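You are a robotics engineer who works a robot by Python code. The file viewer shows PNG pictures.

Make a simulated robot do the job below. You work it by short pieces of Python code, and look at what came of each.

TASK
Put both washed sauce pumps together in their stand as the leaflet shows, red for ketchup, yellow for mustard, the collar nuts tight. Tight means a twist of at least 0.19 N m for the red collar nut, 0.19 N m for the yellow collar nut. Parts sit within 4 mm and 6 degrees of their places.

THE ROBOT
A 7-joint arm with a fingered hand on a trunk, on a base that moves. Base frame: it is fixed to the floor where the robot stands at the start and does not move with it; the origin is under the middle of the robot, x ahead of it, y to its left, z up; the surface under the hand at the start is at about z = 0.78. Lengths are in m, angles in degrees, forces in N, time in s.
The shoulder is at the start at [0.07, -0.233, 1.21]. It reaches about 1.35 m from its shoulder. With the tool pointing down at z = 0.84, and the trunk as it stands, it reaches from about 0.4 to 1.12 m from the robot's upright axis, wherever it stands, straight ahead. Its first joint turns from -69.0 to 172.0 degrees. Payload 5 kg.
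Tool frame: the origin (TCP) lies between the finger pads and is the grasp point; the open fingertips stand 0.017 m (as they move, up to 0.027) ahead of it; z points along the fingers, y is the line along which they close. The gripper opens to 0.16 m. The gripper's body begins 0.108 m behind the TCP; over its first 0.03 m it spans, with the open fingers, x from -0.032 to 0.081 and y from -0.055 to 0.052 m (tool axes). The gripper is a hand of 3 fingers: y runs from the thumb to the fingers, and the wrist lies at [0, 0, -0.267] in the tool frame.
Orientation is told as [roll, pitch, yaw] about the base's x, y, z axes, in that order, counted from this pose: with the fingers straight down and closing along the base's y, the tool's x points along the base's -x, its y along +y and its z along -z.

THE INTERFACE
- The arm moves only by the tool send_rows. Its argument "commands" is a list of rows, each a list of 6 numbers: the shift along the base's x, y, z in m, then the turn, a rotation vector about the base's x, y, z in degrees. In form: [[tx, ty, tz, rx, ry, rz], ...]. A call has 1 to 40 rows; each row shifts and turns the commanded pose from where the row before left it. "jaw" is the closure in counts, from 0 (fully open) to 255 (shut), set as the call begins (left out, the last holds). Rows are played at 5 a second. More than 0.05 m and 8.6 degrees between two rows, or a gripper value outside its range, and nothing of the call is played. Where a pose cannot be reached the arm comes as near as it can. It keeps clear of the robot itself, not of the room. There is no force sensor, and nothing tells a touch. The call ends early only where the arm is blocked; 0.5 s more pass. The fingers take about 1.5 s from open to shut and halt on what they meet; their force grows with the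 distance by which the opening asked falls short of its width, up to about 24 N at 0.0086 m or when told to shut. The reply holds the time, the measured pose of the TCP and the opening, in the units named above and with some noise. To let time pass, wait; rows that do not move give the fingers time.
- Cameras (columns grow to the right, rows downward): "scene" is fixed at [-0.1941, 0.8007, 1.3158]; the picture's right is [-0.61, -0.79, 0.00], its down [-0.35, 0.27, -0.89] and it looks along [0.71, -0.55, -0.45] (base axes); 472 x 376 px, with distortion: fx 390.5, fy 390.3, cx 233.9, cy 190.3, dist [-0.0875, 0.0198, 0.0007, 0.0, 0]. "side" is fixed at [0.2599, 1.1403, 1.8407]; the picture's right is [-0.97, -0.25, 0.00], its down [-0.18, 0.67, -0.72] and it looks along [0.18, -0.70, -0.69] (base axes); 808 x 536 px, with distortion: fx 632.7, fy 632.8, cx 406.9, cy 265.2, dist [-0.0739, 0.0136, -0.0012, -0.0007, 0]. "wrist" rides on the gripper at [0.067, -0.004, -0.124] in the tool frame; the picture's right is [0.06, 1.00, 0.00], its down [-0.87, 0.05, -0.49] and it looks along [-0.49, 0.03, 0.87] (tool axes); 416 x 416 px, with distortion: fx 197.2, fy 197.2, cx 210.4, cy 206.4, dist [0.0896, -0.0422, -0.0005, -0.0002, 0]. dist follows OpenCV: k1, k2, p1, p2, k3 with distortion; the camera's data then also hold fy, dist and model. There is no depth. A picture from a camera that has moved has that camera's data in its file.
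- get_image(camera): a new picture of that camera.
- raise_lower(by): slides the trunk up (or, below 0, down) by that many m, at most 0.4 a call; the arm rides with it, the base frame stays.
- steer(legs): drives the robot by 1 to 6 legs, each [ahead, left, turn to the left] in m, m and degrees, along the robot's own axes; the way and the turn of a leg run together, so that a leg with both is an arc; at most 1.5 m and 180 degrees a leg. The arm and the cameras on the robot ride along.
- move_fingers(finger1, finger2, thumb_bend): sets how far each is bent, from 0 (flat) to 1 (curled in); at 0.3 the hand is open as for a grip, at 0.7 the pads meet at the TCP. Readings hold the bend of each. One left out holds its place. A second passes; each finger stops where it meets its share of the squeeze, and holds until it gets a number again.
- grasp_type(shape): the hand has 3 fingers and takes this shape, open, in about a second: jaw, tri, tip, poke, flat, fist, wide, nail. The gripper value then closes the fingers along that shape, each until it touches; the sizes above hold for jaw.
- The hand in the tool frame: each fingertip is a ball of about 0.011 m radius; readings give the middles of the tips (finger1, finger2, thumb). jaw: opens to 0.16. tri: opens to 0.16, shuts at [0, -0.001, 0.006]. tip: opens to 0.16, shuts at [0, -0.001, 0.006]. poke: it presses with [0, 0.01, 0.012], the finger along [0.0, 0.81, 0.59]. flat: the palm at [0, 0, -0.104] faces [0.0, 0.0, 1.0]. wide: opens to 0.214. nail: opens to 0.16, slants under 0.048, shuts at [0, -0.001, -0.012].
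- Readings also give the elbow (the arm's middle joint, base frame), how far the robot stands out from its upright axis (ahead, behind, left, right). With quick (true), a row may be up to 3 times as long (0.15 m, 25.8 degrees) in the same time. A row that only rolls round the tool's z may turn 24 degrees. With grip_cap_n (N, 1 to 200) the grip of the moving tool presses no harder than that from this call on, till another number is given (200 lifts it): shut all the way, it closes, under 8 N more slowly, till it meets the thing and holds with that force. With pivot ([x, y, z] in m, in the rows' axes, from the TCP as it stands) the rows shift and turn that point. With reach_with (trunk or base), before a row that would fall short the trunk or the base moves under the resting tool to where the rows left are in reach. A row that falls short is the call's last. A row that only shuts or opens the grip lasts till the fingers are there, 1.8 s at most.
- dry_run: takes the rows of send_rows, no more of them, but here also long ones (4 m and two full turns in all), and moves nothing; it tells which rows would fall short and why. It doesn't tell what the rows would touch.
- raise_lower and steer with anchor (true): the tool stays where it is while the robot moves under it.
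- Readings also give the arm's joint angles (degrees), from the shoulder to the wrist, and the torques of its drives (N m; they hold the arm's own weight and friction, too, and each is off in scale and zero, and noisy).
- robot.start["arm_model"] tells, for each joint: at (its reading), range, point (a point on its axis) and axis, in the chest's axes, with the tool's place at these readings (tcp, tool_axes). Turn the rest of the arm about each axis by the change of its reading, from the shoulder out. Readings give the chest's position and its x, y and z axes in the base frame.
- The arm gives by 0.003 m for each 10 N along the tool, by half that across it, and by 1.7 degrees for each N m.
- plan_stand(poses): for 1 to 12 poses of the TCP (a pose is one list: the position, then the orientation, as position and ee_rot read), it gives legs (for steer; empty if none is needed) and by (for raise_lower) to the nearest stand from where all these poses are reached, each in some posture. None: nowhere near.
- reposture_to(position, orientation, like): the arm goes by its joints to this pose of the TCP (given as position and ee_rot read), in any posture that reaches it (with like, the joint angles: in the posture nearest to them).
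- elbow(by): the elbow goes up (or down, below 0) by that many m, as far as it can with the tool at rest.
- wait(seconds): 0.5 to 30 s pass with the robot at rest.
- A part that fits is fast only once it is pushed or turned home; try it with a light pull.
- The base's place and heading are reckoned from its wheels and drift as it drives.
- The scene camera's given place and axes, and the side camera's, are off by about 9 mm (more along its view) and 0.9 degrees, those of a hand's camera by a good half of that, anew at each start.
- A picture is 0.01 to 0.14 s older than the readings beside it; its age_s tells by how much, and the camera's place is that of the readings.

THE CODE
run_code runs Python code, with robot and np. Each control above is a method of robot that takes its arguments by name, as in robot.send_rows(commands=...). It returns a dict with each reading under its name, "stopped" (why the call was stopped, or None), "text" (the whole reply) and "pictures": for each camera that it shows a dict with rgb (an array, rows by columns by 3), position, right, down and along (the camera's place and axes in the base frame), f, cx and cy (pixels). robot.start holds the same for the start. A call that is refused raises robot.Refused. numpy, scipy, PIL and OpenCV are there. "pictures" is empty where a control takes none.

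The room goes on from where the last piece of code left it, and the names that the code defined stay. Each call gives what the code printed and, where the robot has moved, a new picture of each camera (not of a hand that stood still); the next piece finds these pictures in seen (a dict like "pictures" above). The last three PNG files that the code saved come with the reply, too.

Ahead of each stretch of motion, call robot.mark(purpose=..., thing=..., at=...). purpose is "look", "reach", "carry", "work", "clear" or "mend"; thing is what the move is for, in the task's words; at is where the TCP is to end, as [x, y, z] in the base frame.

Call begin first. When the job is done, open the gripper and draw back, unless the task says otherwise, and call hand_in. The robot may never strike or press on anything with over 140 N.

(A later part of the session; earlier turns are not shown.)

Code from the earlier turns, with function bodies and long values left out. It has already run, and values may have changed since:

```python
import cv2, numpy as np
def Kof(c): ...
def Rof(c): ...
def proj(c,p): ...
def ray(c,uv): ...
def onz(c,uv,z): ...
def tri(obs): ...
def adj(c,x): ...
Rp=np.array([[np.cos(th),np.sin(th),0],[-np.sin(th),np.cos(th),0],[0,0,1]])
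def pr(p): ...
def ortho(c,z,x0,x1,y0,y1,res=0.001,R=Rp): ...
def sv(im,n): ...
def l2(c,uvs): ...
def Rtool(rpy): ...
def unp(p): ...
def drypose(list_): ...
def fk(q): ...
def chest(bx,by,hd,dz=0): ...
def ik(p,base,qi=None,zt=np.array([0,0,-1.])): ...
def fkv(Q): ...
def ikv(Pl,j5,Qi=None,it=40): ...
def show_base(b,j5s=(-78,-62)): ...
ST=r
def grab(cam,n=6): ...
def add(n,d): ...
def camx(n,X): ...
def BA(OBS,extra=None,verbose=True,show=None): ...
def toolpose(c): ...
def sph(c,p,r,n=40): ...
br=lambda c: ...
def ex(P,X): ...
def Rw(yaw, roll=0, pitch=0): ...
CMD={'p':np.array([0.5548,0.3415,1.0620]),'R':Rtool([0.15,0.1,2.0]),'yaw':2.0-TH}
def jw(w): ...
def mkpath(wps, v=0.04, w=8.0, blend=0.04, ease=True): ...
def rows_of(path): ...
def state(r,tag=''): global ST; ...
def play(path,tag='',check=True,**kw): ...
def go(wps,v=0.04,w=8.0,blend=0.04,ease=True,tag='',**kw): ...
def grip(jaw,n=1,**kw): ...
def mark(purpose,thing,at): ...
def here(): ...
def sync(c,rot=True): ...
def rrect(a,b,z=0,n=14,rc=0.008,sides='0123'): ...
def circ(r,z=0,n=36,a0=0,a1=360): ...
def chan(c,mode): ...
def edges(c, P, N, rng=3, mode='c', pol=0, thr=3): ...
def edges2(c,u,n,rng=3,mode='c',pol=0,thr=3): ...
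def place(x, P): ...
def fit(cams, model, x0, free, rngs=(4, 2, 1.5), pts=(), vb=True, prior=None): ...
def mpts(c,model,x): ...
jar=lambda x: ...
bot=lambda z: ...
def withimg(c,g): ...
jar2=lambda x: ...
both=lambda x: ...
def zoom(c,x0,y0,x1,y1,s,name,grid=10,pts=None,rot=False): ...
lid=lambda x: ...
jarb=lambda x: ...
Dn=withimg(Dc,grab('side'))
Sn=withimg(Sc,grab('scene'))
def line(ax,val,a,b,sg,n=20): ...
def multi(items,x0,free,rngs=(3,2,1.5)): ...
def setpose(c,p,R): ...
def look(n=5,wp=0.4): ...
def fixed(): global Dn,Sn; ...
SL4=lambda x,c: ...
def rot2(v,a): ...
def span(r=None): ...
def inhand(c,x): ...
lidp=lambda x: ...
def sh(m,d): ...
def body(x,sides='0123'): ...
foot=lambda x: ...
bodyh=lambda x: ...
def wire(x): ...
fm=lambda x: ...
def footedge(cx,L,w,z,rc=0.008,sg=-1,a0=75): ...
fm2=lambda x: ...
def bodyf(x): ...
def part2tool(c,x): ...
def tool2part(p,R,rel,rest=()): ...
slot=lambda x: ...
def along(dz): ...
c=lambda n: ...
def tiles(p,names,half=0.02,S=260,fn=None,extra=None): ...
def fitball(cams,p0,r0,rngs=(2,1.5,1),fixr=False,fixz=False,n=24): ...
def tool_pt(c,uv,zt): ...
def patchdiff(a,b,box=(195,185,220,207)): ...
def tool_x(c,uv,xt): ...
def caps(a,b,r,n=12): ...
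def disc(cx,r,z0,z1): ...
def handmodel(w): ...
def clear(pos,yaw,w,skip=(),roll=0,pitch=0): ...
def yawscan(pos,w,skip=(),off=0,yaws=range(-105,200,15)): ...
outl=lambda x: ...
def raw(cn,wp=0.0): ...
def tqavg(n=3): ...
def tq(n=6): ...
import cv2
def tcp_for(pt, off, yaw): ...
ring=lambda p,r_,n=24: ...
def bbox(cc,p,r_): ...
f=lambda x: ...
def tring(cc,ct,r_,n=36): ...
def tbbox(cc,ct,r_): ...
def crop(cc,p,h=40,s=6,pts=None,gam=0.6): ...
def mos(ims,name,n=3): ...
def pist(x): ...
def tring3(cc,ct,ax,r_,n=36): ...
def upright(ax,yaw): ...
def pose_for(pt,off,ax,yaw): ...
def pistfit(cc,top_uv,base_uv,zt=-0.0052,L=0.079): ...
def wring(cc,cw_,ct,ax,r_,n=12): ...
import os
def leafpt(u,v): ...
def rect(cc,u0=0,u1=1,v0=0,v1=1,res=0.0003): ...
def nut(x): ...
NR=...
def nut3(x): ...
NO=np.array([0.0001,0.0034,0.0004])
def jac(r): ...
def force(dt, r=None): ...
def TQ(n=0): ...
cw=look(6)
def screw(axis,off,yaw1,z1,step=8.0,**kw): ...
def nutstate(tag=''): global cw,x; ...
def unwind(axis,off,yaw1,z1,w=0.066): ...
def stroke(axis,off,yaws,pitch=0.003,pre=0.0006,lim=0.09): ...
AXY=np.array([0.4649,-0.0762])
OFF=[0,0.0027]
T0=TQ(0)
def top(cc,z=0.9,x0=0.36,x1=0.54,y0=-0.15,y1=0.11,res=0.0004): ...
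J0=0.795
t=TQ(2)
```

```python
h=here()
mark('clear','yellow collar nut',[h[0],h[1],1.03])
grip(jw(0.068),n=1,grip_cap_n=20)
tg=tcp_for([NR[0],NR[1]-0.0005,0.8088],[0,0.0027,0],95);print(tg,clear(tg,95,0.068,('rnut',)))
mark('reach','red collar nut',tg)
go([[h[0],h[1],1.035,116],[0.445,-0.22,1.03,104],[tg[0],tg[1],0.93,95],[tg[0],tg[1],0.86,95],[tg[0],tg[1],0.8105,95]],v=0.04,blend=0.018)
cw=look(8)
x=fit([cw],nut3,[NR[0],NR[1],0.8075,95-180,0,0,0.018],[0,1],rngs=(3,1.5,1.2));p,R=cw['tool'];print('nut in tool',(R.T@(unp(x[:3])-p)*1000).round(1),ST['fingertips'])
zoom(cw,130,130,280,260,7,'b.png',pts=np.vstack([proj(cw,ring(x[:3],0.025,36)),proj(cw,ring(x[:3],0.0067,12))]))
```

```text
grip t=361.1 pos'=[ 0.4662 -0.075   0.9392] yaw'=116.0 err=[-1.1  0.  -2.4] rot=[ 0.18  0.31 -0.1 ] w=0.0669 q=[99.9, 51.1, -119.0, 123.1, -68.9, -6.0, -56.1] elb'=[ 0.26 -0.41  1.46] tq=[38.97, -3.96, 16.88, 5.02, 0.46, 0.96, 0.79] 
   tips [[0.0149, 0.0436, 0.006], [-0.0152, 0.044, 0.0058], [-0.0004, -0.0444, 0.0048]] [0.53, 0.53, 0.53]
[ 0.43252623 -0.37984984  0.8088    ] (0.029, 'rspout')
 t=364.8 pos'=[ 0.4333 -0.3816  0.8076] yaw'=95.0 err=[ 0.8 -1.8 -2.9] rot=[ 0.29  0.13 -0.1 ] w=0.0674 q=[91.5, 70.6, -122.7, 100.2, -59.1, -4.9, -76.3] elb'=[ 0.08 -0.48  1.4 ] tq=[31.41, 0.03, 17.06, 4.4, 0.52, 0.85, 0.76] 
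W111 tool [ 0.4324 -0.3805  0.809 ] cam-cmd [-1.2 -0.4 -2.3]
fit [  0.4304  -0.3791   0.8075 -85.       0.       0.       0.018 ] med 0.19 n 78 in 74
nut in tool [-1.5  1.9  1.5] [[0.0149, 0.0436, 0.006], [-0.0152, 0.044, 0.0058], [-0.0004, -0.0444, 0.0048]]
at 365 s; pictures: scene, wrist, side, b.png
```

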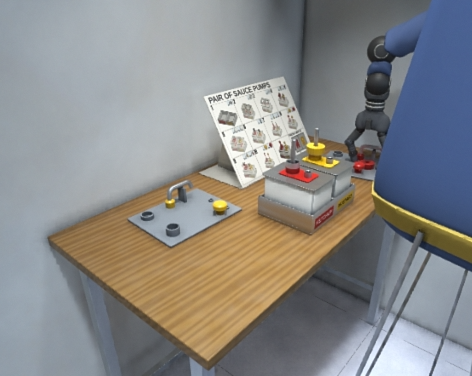

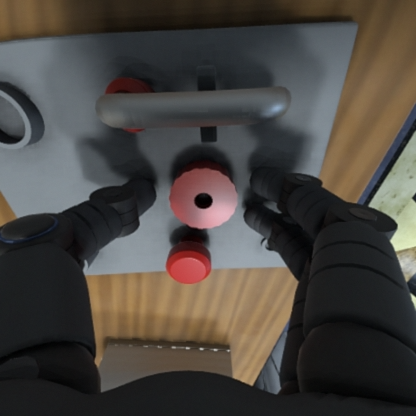

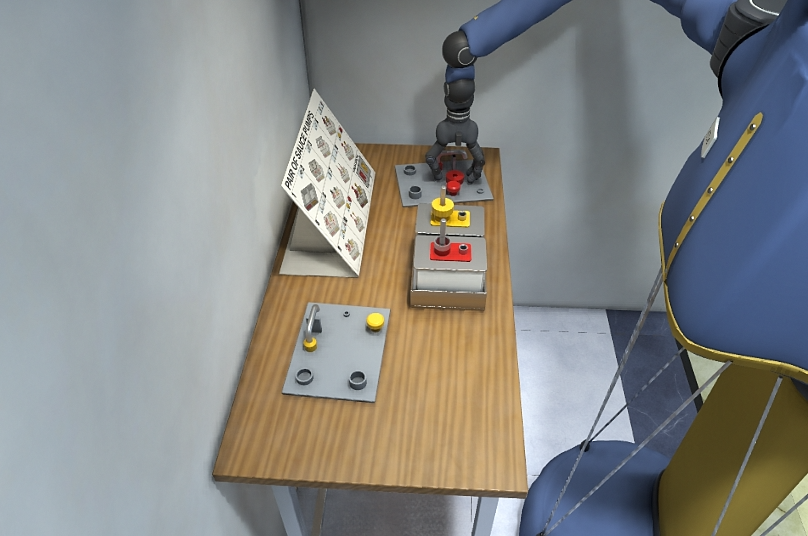

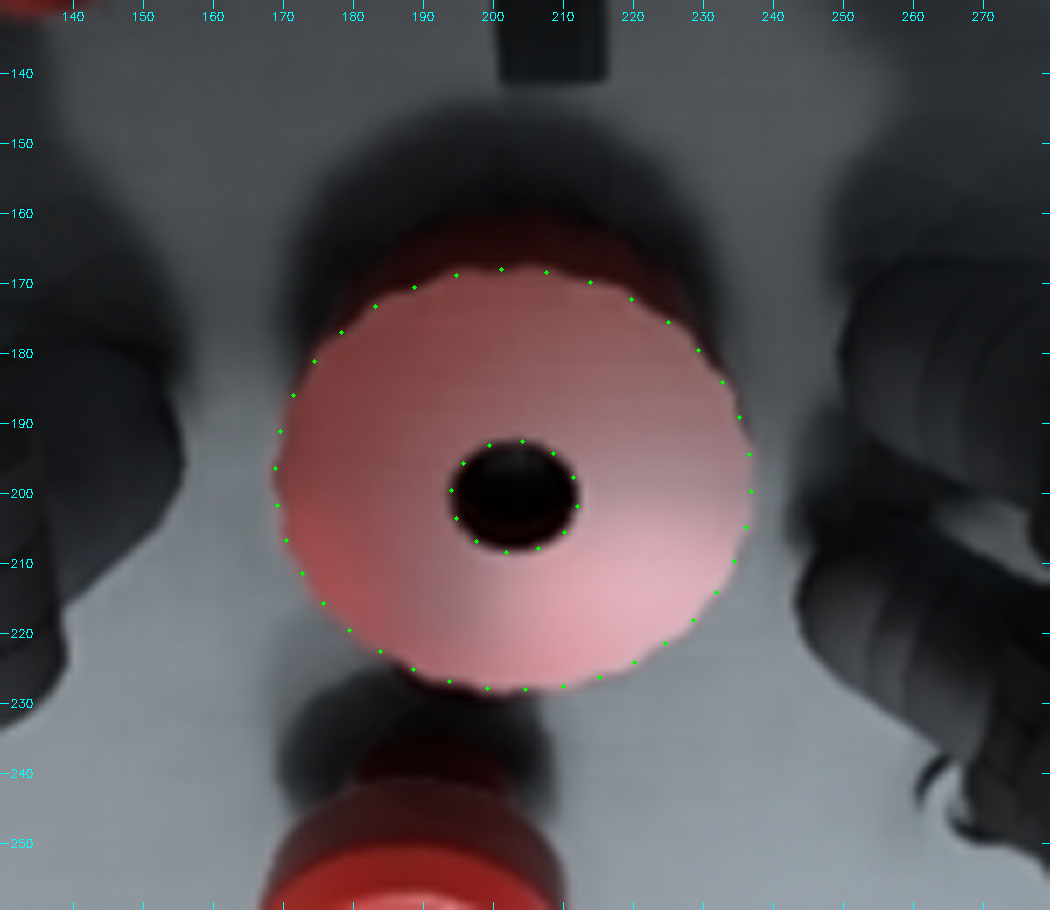

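```python
t1=np.r_[tg[0]+0.0006,tg[1]+0.0015]
go([[t1[0],t1[1],0.8098,95]],v=0.01)
grip(255,n=2,grip_cap_n=14);print(span());assert 0.058<span()<0.068
mark('carry','red collar nut',[0.4635,0.0395,0.948])
go([[t1[0],t1[1],0.875,95]],v=0.025);print(ST['fingertips'],span());assert 0.058<span()<0.068
cw=look(6);p,R=cw['tool']
x=fit([cw],nut3,np.r_[pr(p+R@NO),95-180,0,0,0.018],[0,1,2],rngs=(3,1.5,1.2));NO=R.T@(unp(x[:3])-p);print('nut in tool',(NO*1000).round(1))
x2=fit([cw],nut3,x,[0,1,2,4,5],rngs=(1.5,1.2))
zoom(cw,130,130,280,260,6,'a.png',pts=np.vstack([proj(cw,place(x,m[0])[0]) for m in nut3(x)]))
assert abs(x2[4])<3 and abs(x2[5])<3
YW=240
tg=tcp_for([0.4636,0.0395,1.0035],NO,YW);print(tg)
go([[0.435,-0.36,0.94,103],[0.45,-0.17,1.045,165],[tg[0],tg[1]-0.02,1.04,YW-8],[tg[0],tg[1],1.025,YW],[tg[0],tg[1],tg[2],YW]],v=0.04,w=8.4,blend=0.03);print(ST['fingertips'],span())
nutstate()
zoom(br(cw),165,140,245,230,11,'b.png',pts=np.vstack([proj(cw,ring(x[:3],0.0067,16)),proj(cw,ring([0.4636,0.0395,0.9937],0.0045,12)),proj(cw,ring([0.4625,0.0397,0.9335],0.018,36))]))
```

```text
t=365.2 pos'=[ 0.4315 -0.3802  0.8073] yaw'=95.0 err=[-1.7 -1.9 -2.5] rot=[ 0.29  0.13 -0.1 ] w=0.0674 q=[91.4, 70.5, -122.7, 100.2, -58.9, -5.0, -76.2] elb'=[ 0.08 -0.48  1.39] tq=[31.3, -0.37, 17.54, 4.58, 0.45, 0.92, 0.83] 
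grip t=366.9 pos'=[ 0.4315 -0.3802  0.8073] yaw'=95.0 err=[-1.7 -1.9 -2.5] rot=[ 0.29  0.13 -0.1 ] w=0.0411 q=[91.4, 70.5, -122.7, 100.2, -58.9, -5.0, -76.2] elb'=[ 0.08 -0.48  1.39] tq=[31.27, -0.34, 17.18, 4.14, 0.38, 0.81, 0.82] 
   tips [[0.015, 0.0323, 0.006], [-0.0157, 0.0302, 0.0058], [0.0, -0.031, 0.0053]] [0.6, 0.6, 0.6]
0.06225
 t=368.4 pos'=[ 0.4331 -0.3803  0.8733] yaw'=95.0 err=[-0.1 -2.  -1.7] rot=[ 0.3   0.03 -0.1 ] w=0.0416 q=[96.3, 72.9, -120.5, 103.6, -65.7, -3.9, -75.1] elb'=[ 0.06 -0.49  1.42] tq=[30.58, -3.93, 18.33, 3.54, 0.39, 1.07, 0.76] 
[[0.0149, 0.0309, 0.0054], [-0.0157, 0.0302, 0.0058], [-0.0002, -0.0321, 0.0051]] 0.06265
W112 tool [ 0.4332 -0.3787  0.874 ] cam-cmd [ 0.4  0.9 -1.7]
fit [  0.4306  -0.3785   0.8739 -85.       0.       0.       0.018 ] med 0.23 n 74 in 70
nut in tool [-0.4  2.7  0.1]
fit [  0.4305  -0.3785   0.8738 -85.       0.0501   0.3424   0.018 ] med 0.21 n 74 in 69
[0.46148533 0.04115385 1.00356164]
 t=372.9 pos'=[0.4617 0.0416 1.0036] yaw'=240.0 err=[0.2 0.5 0. ] rot=[-0.04  0.14 -0.  ] w=0.0416 q=[106.4, 39.1, -117.9, 129.0, -68.9, -0.9, -162.8] elb'=[ 0.34 -0.33  1.52] tq=[41.95, -3.19, 16.9, 3.63, 0.52, 0.85, 0.85] 
[[0.0149, 0.0309, 0.0054], [-0.0157, 0.0302, 0.0058], [-0.0004, -0.0305, 0.0049]] 0.06105
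W113 tool [0.4615 0.0413 1.0034] cam-cmd [-0.3  0.2 -0.6]
 nut [0.4636 0.0397 1.003 ] in tool [-0.4  2.7  0.4] [[0.0149, 0.0309, 0.0054], [-0.0157, 0.0302, 0.0058], [-0.0004, -0.0305, 0.0049]]
at 373 s; pictures: scene, wrist, side, a.png, b.png
```

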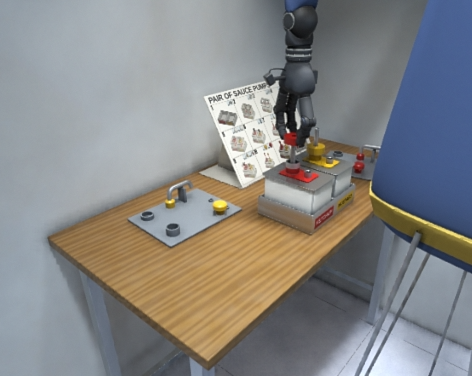

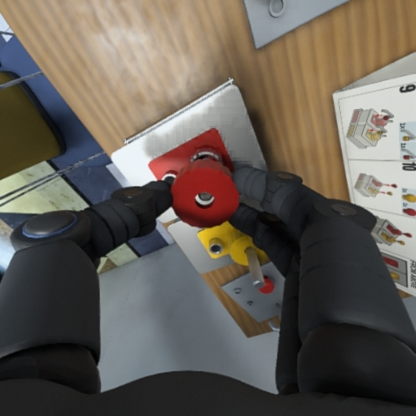

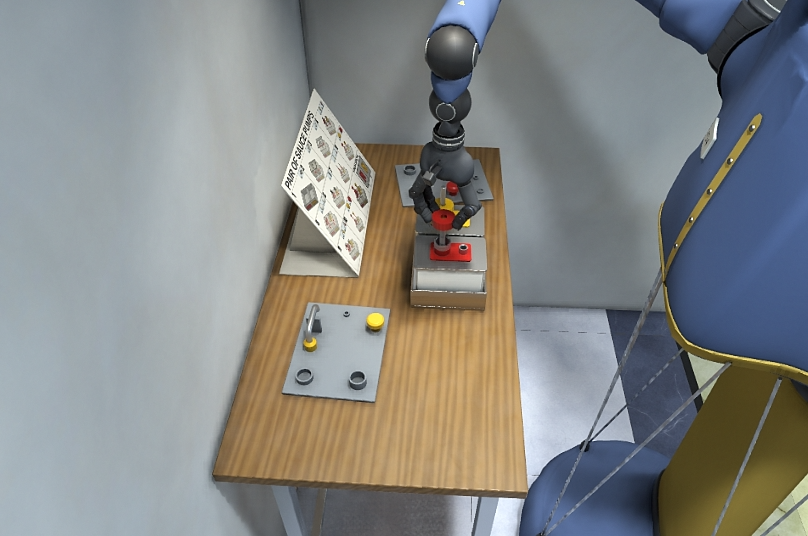

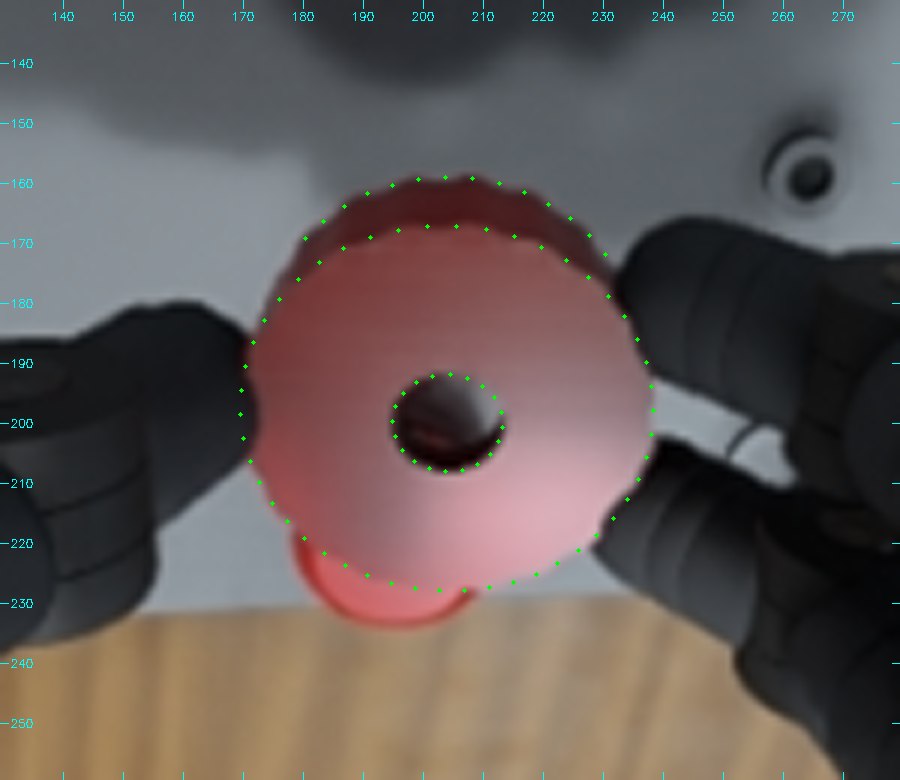

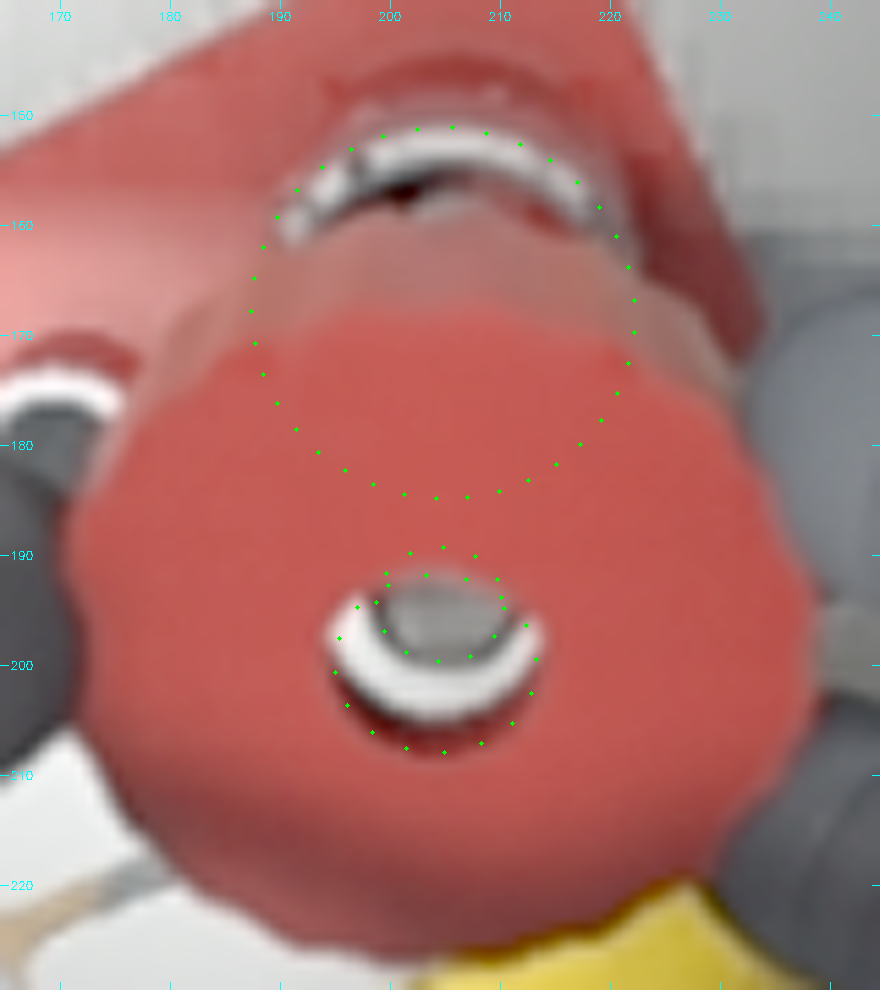

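```python
go([[tg[0],tg[1],0.988,YW]],v=0.006)
cw=look(3);zoom(br(cw),165,140,245,230,7,'a.png',pts=np.vstack([proj(cw,ring([0.4636,0.0395,0.9937],0.0045,12))]))
AXR=np.array([0.4629,0.0396]);OFF=[-0.0002,0.0027]
tg=tcp_for([AXR[0],AXR[1],0.99],NO,YW)
go([[tg[0],tg[1],0.9545,YW]],v=0.012);T0=TQ(1);print(T0)
for z in (0.9515,0.950,0.9485):
    go([[tg[0],tg[1],z,YW]],v=0.006);F=force(TQ()-T0);print('   z',round(z,4),'F',F.round(2),ST['fingertips'])
    if F[2]<-2.5: break
nutstate();fixed()
zoom(br(cw),150,130,260,260,8,'b.png')
mos([crop(cc,[0.4627,0.0396,0.945],h=25,s=12,gam=0.8) for cc in (Dn,Sn)],'d.png',2);os.remove('/tmp/_c.png')
```

```text
t=374.0 pos'=[0.4611 0.0419 0.9888] yaw'=240.0 err=[-0.4  0.8  0.8] rot=[-0.09  0.05  0.  ] w=0.0416 q=[104.9, 39.0, -118.4, 128.5, -68.4, -2.4, -163.2] elb'=[ 0.34 -0.33  1.51] tq=[41.33, -2.83, 16.47, 3.83, 0.52, 0.93, 0.73] 
W114 tool [0.4612 0.041  0.9879] cam-cmd [-0.6 -1.2 -1.2]
 t=375.2 pos'=[0.4602 0.0411 0.9526] yaw'=240.0 err=[-0.6 -0.1 -1.9] rot=[-0.09  0.05  0.  ] w=0.0415 q=[101.7, 38.6, -119.3, 127.1, -67.1, -5.7, -164.3] elb'=[ 0.35 -0.33  1.49] tq=[42.09, -2.59, 16.3, 4.47, 0.27, 0.83, 0.82] 
[42.06  -2.105 16.39   4.43   0.345  0.89   0.815]
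 t=376.2 pos'=[0.4601 0.0412 0.9521] yaw'=240.0 err=[-0.7 -0.   0.6] rot=[-0.09  0.05 -0.1 ] w=0.0415 q=[101.6, 38.5, -119.3, 127.1, -67.1, -5.9, -164.3] elb'=[ 0.35 -0.32  1.48] tq=[38.84, -3.25, 15.0, 4.49, 0.79, 1.11, 0.71] 
   z 0.9515 F [-0.38  1.45 -5.47  0.1 ] [[0.0149, 0.0309, 0.0054], [-0.0157, 0.0302, 0.0058], [-0.0005, -0.031, 0.0041]]
W115 tool [0.4603 0.041  0.9517] cam-cmd [-1.  -0.7 -0.1]
 nut [0.4626 0.0396 0.952 ] in tool [-0.1  2.8 -0.4] [[0.0149, 0.0309, 0.0054], [-0.0157, 0.0302, 0.0058], [-0.0005, -0.031, 0.0041]]
at 376 s; pictures: scene, wrist, side, a.png, b.png, d.png
```

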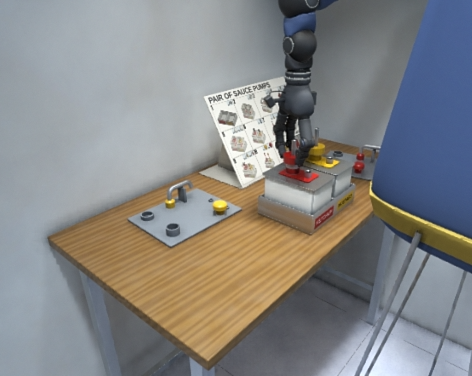

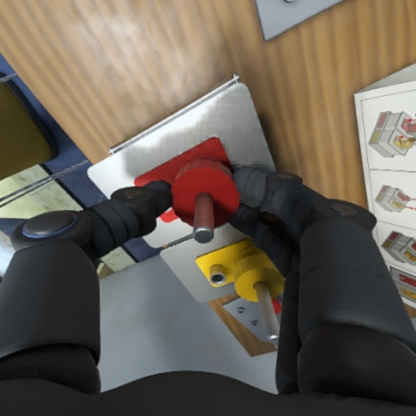

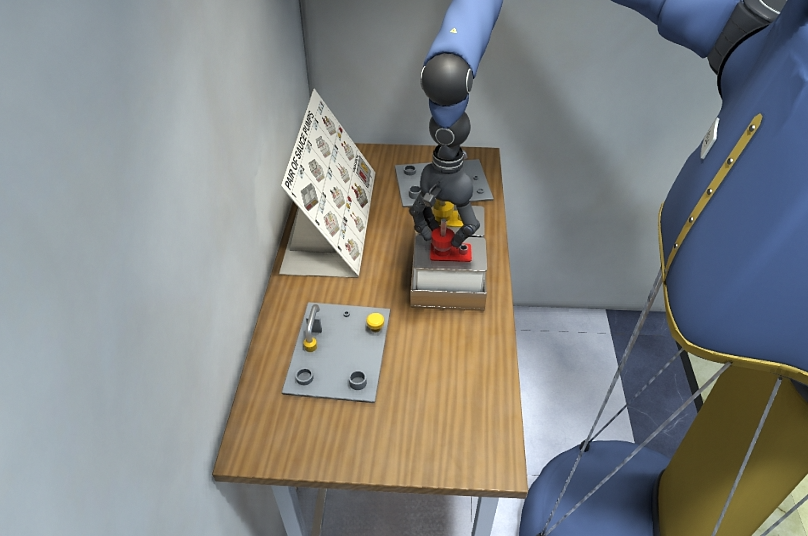

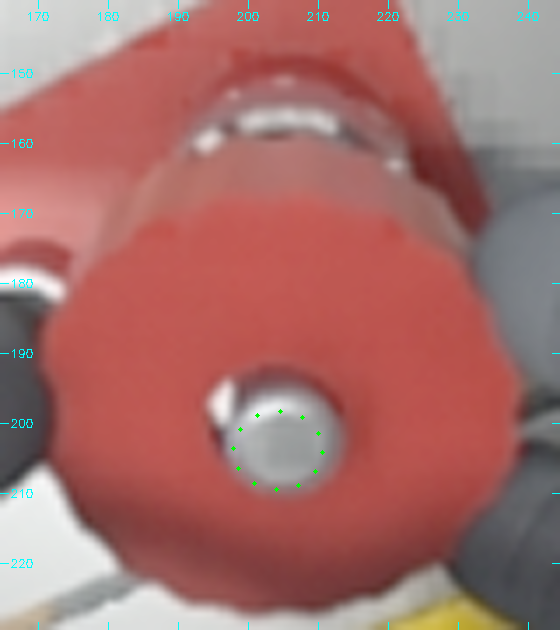

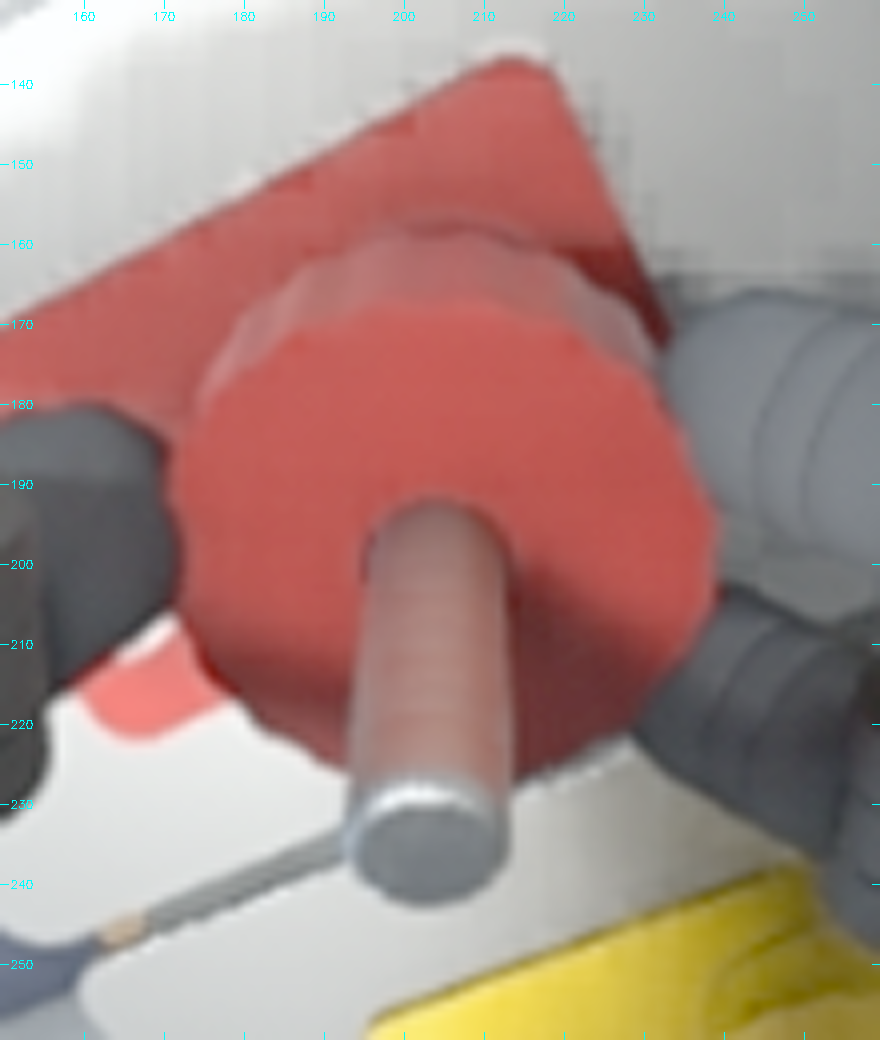

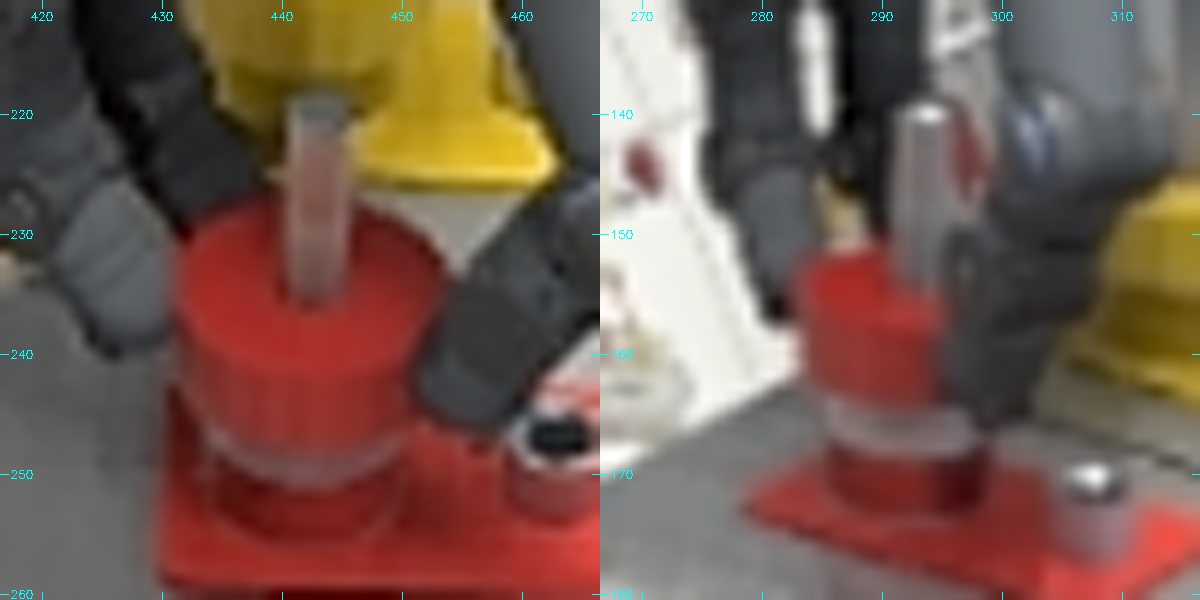

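```python
AXR=np.array([0.4629,0.0396]);OFF=[-0.0001,0.0028];J0=0.78
mark('work','red collar nut',[0.463,0.040,0.94])
hit=stroke(AXR,OFF,[120],pre=0.0)
nutstate()
z=here()[2]-0.003*208/360
screw(AXR,OFF,-88,z,grip_cap_n=8);t=TQ(0);print('   F',force(t-T0).round(2),'twist',round(t[6]-J0,3))
nutstate();fixed()
zoom(br(cw),150,130,260,260,8,'b.png')
mos([crop(cc,[0.4627,0.0396,0.945],h=25,s=12,gam=0.8) for cc in (Dn,Sn)],'d.png',2);os.remove('/tmp/_c.png')
```

```text
t=379.6 pos'=[0.4649 0.0409 0.9509] yaw'=120.0 err=[-0.5 -0.1  0.4] rot=[ 0.2   0.46 -0.2 ] w=0.0422 q=[97.8, 40.1, -114.0, 126.2, -71.2, -6.0, -45.5] elb'=[ 0.34 -0.34  1.46] tq=[40.0, -0.96, 15.84, 3.67, 0.31, 0.4, 0.69] 
   F [ 1.69 -0.54 -3.93  0.12] twist -0.09 [[0.0149, 0.0309, 0.0054], [-0.0157, 0.0302, 0.0058], [-0.0005, -0.031, 0.0041]]
W116 tool [0.4654 0.0413 0.9504] cam-cmd [ 0.4  1.3 -0.8]
 nut [0.4627 0.04   0.951 ] in tool [-0.2  2.9 -0.6] [[0.0149, 0.0309, 0.0054], [-0.0157, 0.0302, 0.0058], [-0.0005, -0.031, 0.0041]]
 t=385.1 pos'=[0.4607 0.039  0.9478] yaw'=-88.0 err=[ 0.6 -0.7 -1. ] rot=[ 0.  -0.1 -0.1] w=0.0422 q=[96.7, 40.6, -113.1, 126.9, -72.1, -7.2, 162.8] elb'=[ 0.34 -0.34  1.45] tq=[38.21, -2.03, 14.87, 5.66, 0.4, 1.19, 0.86] 
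   F [-1.2   0.53 -4.71 -0.04] twist 0.08
W117 tool [0.4601 0.0388 0.9482] cam-cmd [-0.5 -1.9 -1. ]
 nut [0.463  0.0389 0.9507] in tool [-0.   2.9 -2.6] [[0.0145, 0.0312, 0.0058], [-0.0157, 0.0302, 0.0058], [0.0006, -0.0321, 0.004]]
at 385 s; pictures: scene, wrist, side, b.png, d.png
```

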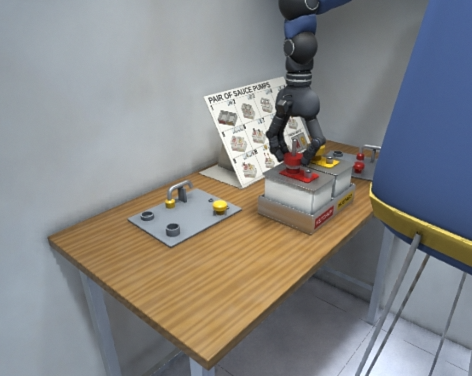

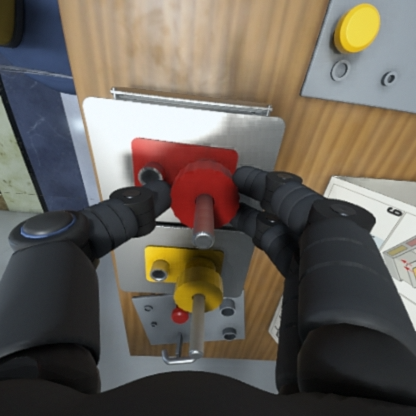

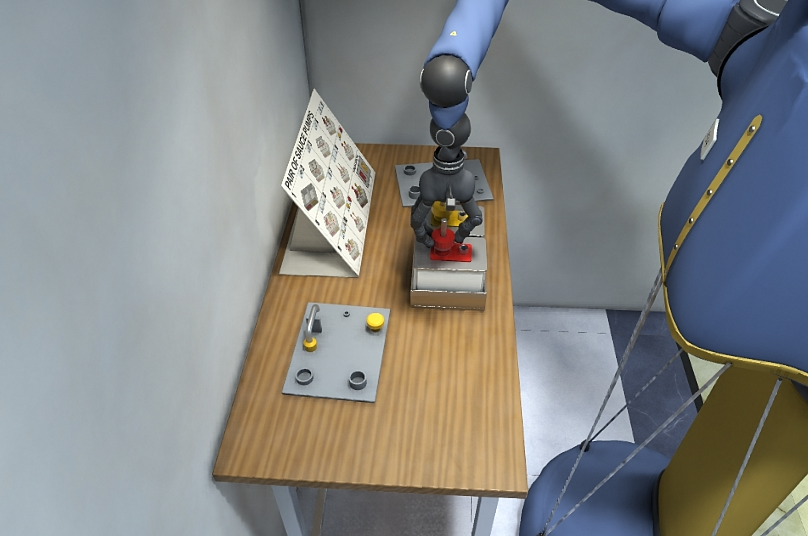

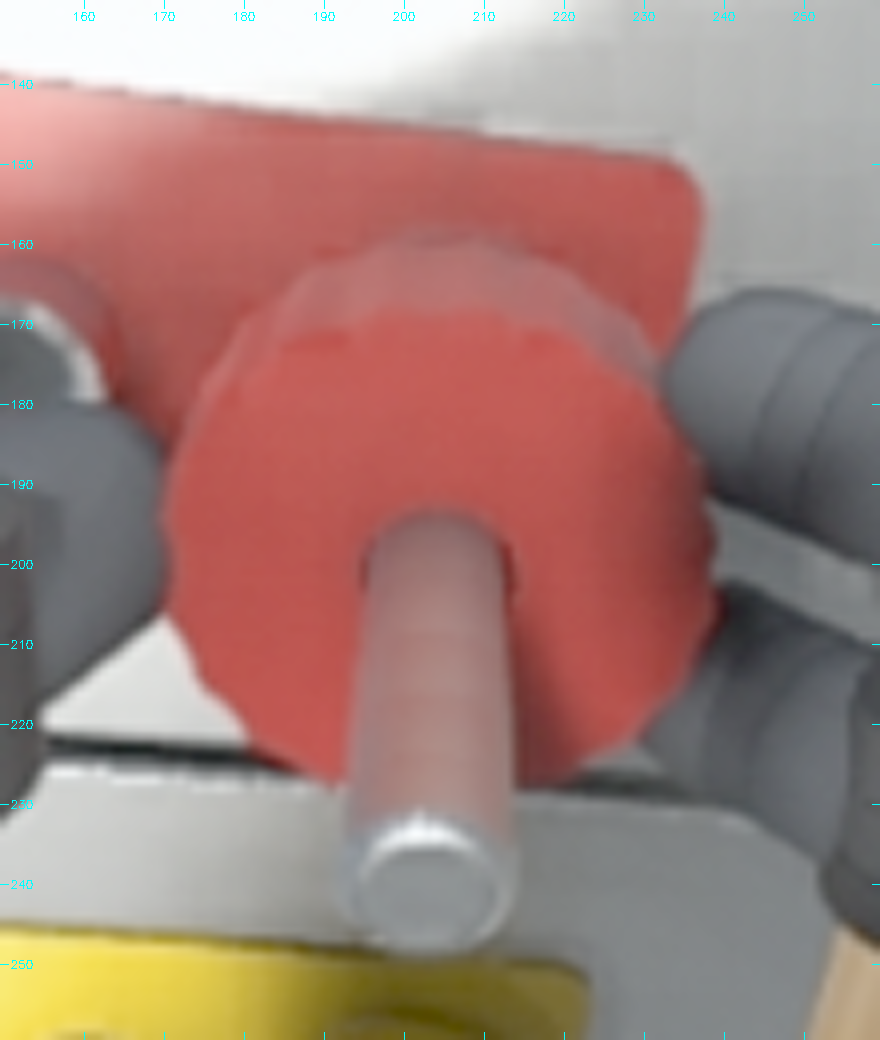

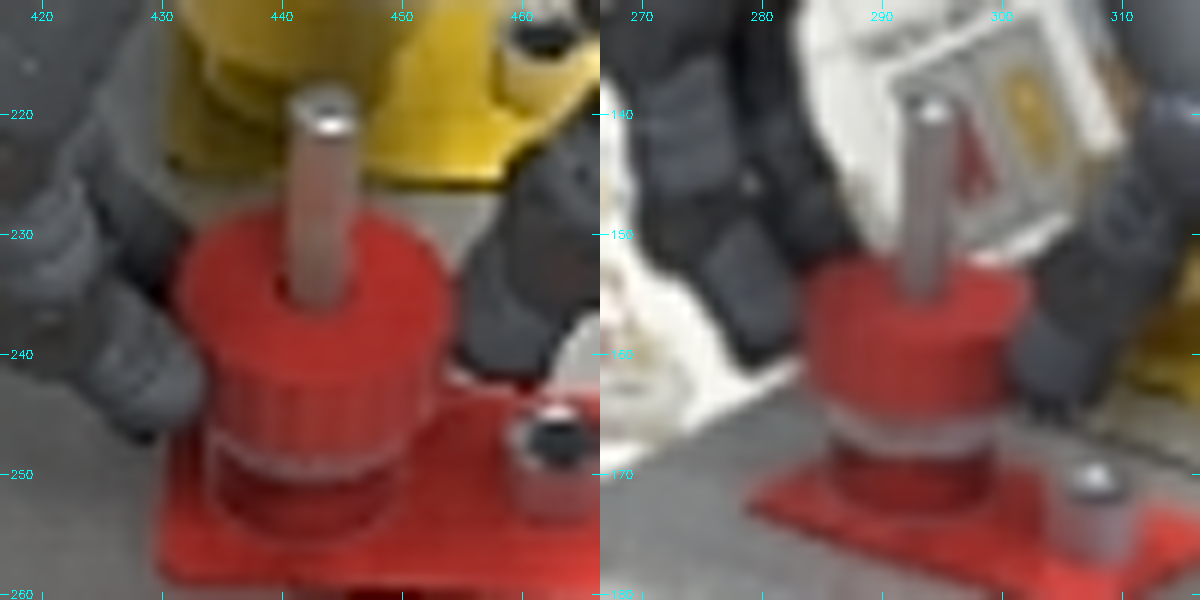

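```python
AXR=np.array([0.4629,0.0394]);OFF=[0,0.0028]
unwind(AXR,OFF,240,0.9475)
T0=TQ(0)
nutstate('open')
grip(255,n=2,grip_cap_n=8)
hit=stroke(AXR,OFF,[76,-90],pre=0.0007);print(hit)
nutstate();fixed()
zoom(br(cw),130,130,280,260,7,'b.png')
mos([crop(cc,[0.4627,0.0396,0.945],h=25,s=12,gam=0.8) for cc in (Dn,Sn)],'d.png',2);os.remove('/tmp/_c.png')
```

```text
unwind t=389.9 pos'=[0.4608 0.0406 0.9448] yaw'=240.0 err=[ 0.3 -0.2 -2.7] rot=[0.2  0.35 0.  ] w=0.0649 q=[107.7, 34.9, -128.9, 127.0, -58.8, -4.5, -163.7] elb'=[ 0.36 -0.3   1.53] tq=[41.93, -2.93, 15.48, 3.65, 0.43, 1.05, 0.8] 
W118 tool [0.4602 0.0408 0.9458] cam-cmd [-1.2  0.1 -2.9]
open nut [0.4626 0.0386 0.9503] in tool [-0.6  3.2 -4.5] [[0.0142, 0.0427, 0.0058], [-0.0148, 0.043, 0.0058], [0.0, -0.0452, 0.0054]]
grip t=391.6 pos'=[0.4607 0.0406 0.9447] yaw'=240.0 err=[ 0.2 -0.2 -2.8] rot=[ 0.06  0.31 -0.2 ] w=0.0403 q=[107.7, 34.9, -128.9, 127.1, -58.8, -4.5, -163.5] elb'=[ 0.36 -0.3   1.53] tq=[42.83, -2.93, 15.41, 4.24, 0.39, 0.9, 0.85] 
   tips [[0.0153, 0.0325, 0.0073], [-0.0151, 0.0322, 0.0071], [0.0007, -0.0321, 0.0055]] [0.59, 0.59, 0.6]
 t=396.1 pos'=[0.4652 0.0392 0.9442] yaw'=76.0 err=[-0.4  0.4 -1.2] rot=[-0.02 -0.1  -0.2 ] w=0.0396 q=[98.9, 39.3, -116.9, 126.1, -69.0, -6.9, -1.4] elb'=[ 0.35 -0.33  1.46] tq=[40.6, -2.27, 16.59, 5.66, 1.11, 1.18, 0.72] 
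   F [-0.27  2.05 -0.09  0.08] twist -0.06 [[0.0153, 0.0325, 0.0073], [-0.0151, 0.0322, 0.0071], [0.0001, -0.0309, 0.005]]
 t=400.6 pos'=[0.4616 0.0398 0.9409] yaw'=-90.0 err=[ 1.5  0.4 -3.2] rot=[ 0.3  0.2 -0.4] w=0.0397 q=[95.7, 40.7, -112.9, 126.4, -71.8, -7.9, 164.5] elb'=[ 0.34 -0.34  1.44] tq=[38.66, -0.79, 14.97, 5.18, 0.39, 0.99, 0.73] 
   F [-0.14 -0.07 -3.26  0.07] twist -0.05 [[0.0153, 0.0325, 0.0073], [-0.0151, 0.0322, 0.0071], [0.0001, -0.0309, 0.005]]
False
W119 tool [0.4604 0.0396 0.9424] cam-cmd [-0.7  0.4 -2.3]
 nut [0.4637 0.0393 0.9482] in tool [-0.3  3.4 -5.8] [[0.0153, 0.0325, 0.0073], [-0.0151, 0.0322, 0.0071], [0.0001, -0.0309, 0.005]]
at 401 s; pictures: scene, wrist, side, b.png, d.png
```

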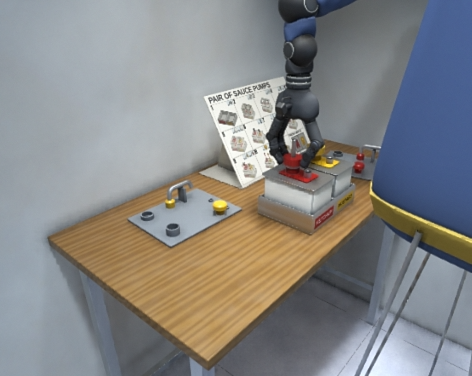

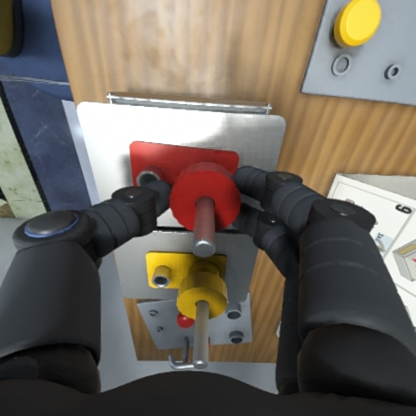

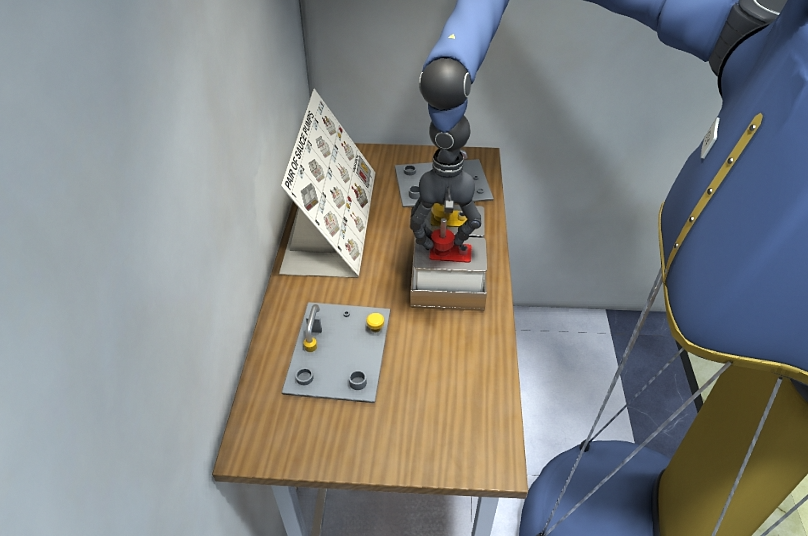

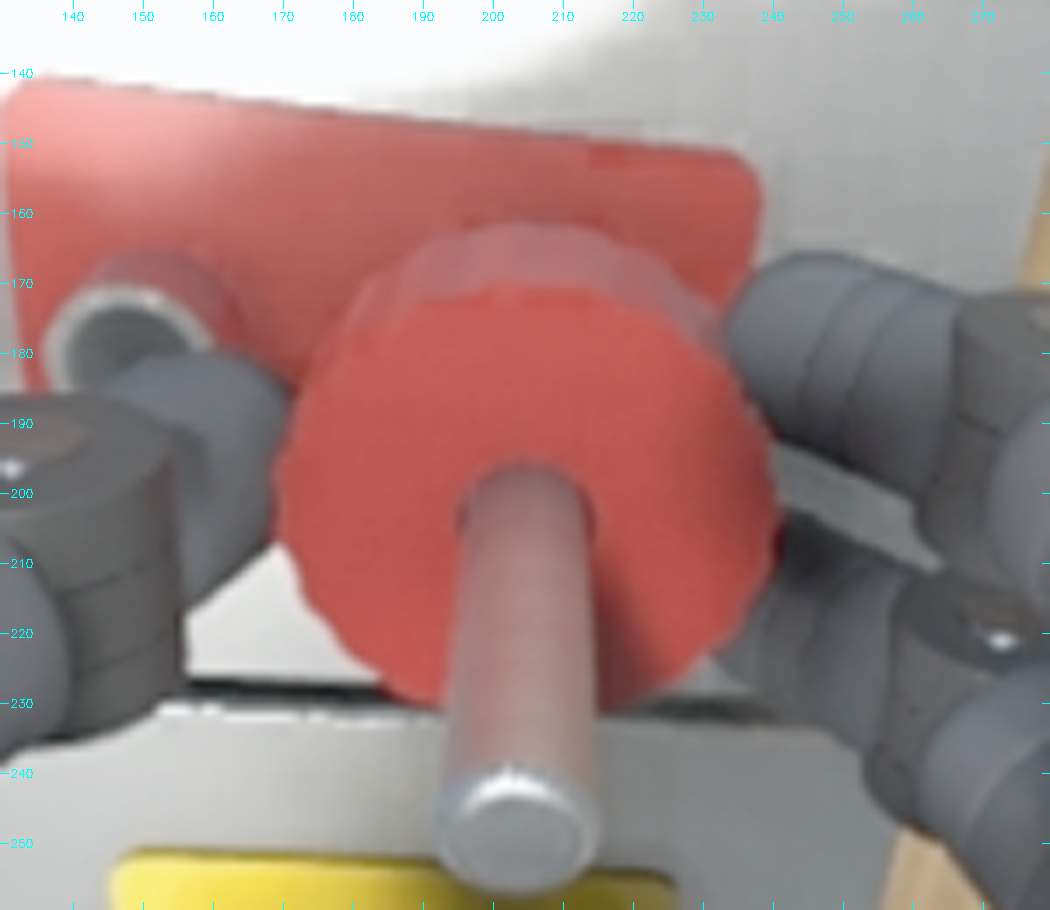

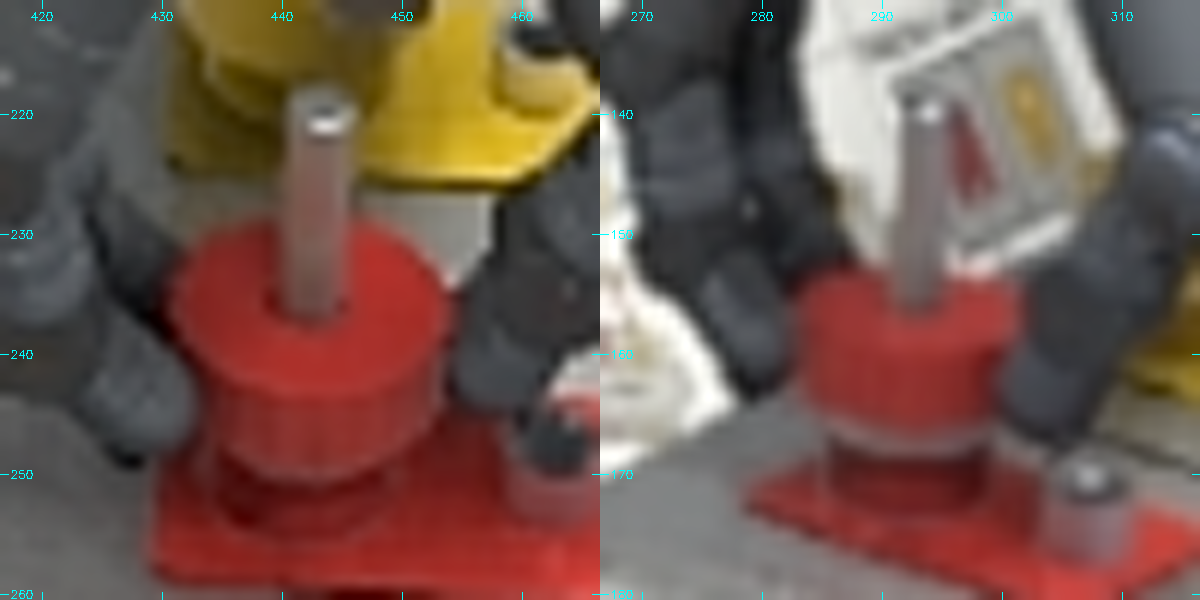

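```python
AXR=np.array([0.4630,0.0393]);OFF=[0,0.0029]
unwind(AXR,OFF,240,0.9468)
T0=TQ(0)
nutstate('open')
grip(255,n=2,grip_cap_n=8)
hit=stroke(AXR,OFF,[110,10,-90],pre=0.0006);print(hit)
nutstate();fixed()
zoom(br(cw),130,130,280,260,7,'b.png')
mos([crop(cc,[0.4627,0.0396,0.935],h=25,s=12,gam=0.8) for cc in (Dn,Sn)],'d.png',2);os.remove('/tmp/_c.png')
```

```text
unwind t=405.4 pos'=[0.4604 0.0408 0.9449] yaw'=240.0 err=[-0.1  0.  -1.9] rot=[ 0.19  0.12 -0.1 ] w=0.0644 q=[107.5, 35.0, -128.7, 127.1, -59.0, -4.8, -163.6] elb'=[ 0.36 -0.3   1.53] tq=[41.29, -4.15, 15.36, 3.97, 0.43, 1.0, 0.85] 
W120 tool [0.4602 0.0407 0.945 ] cam-cmd [-1.  -0.2 -3.9]
open nut [0.4635 0.0391 0.9488] in tool [ 0.3  3.7 -3.8] [[0.0151, 0.0437, 0.0073], [-0.0149, 0.0445, 0.0064], [0.0004, -0.0449, 0.0056]]
grip t=407.0 pos'=[0.4606 0.041  0.9449] yaw'=240.0 err=[ 0.1  0.3 -1.9] rot=[ 0.05  0.09 -0.2 ] w=0.0411 q=[107.5, 35.0, -128.7, 127.1, -59.0, -4.9, -163.5] elb'=[ 0.36 -0.3   1.53] tq=[42.02, -3.63, 15.1, 4.79, 0.49, 1.06, 0.87] 
   tips [[0.0153, 0.0322, 0.0065], [-0.0156, 0.032, 0.0061], [0.0005, -0.0312, 0.0056]] [0.59, 0.59, 0.6]
 t=410.8 pos'=[0.4653 0.0391 0.9418] yaw'=110.0 err=[-0.5 -1.1 -3.3] rot=[ 0.   0.  -0.1] w=0.0408 q=[102.0, 38.0, -120.9, 126.2, -65.7, -6.0, -35.0] elb'=[ 0.35 -0.32  1.49] tq=[42.06, -1.34, 15.2, 3.9, 0.21, 0.73, 0.77] 
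   F [ 0.72 -1.02  0.4   0.06] twist -0.01 [[0.0147, 0.0318, 0.0073], [-0.0156, 0.032, 0.0061], [0.0005, -0.0312, 0.0056]]
 t=413.7 pos'=[0.4629 0.0372 0.9409] yaw'=10.0 err=[-0.6  0.7 -3.4] rot=[ 0.31 -0.05 -0.2 ] w=0.0414 q=[98.2, 40.0, -116.3, 126.2, -69.2, -7.2, 64.2] elb'=[ 0.34 -0.34  1.46] tq=[39.98, -2.15, 16.23, 5.18, 1.01, 1.04, 0.74] 
   F [ 0.12  1.55 -0.57  0.1 ] twist -0.04 [[0.0158, 0.0314, 0.0061], [-0.015, 0.0308, 0.0066], [-0.0006, -0.0327, 0.005]]
 t=416.6 pos'=[0.4603 0.0404 0.9402] yaw'=-90.0 err=[ 0.2  1.1 -3.2] rot=[-0.  -0.2 -0.2] w=0.0414 q=[94.1, 40.9, -111.5, 126.2, -72.9, -8.9, 164.1] elb'=[ 0.34 -0.34  1.43] tq=[38.57, -0.3, 15.39, 5.81, 0.74, 1.13, 0.89] 
   F [-0.93  0.5  -1.06  0.  ] twist 0.05 [[0.0158, 0.0314, 0.0061], [-0.0159, 0.0323, 0.0068], [-0.0005, -0.0307, 0.0043]]
False
W121 tool [0.4599 0.0395 0.9411] cam-cmd [-0.8 -0.5 -4.4]
 nut [0.4631 0.0392 0.9457] in tool [-0.2  3.2 -4.6] [[0.0158, 0.0314, 0.0061], [-0.0159, 0.0323, 0.0068], [-0.0005, -0.0307, 0.0043]]
at 418 s; pictures: scene, wrist, side, b.png, d.png
```

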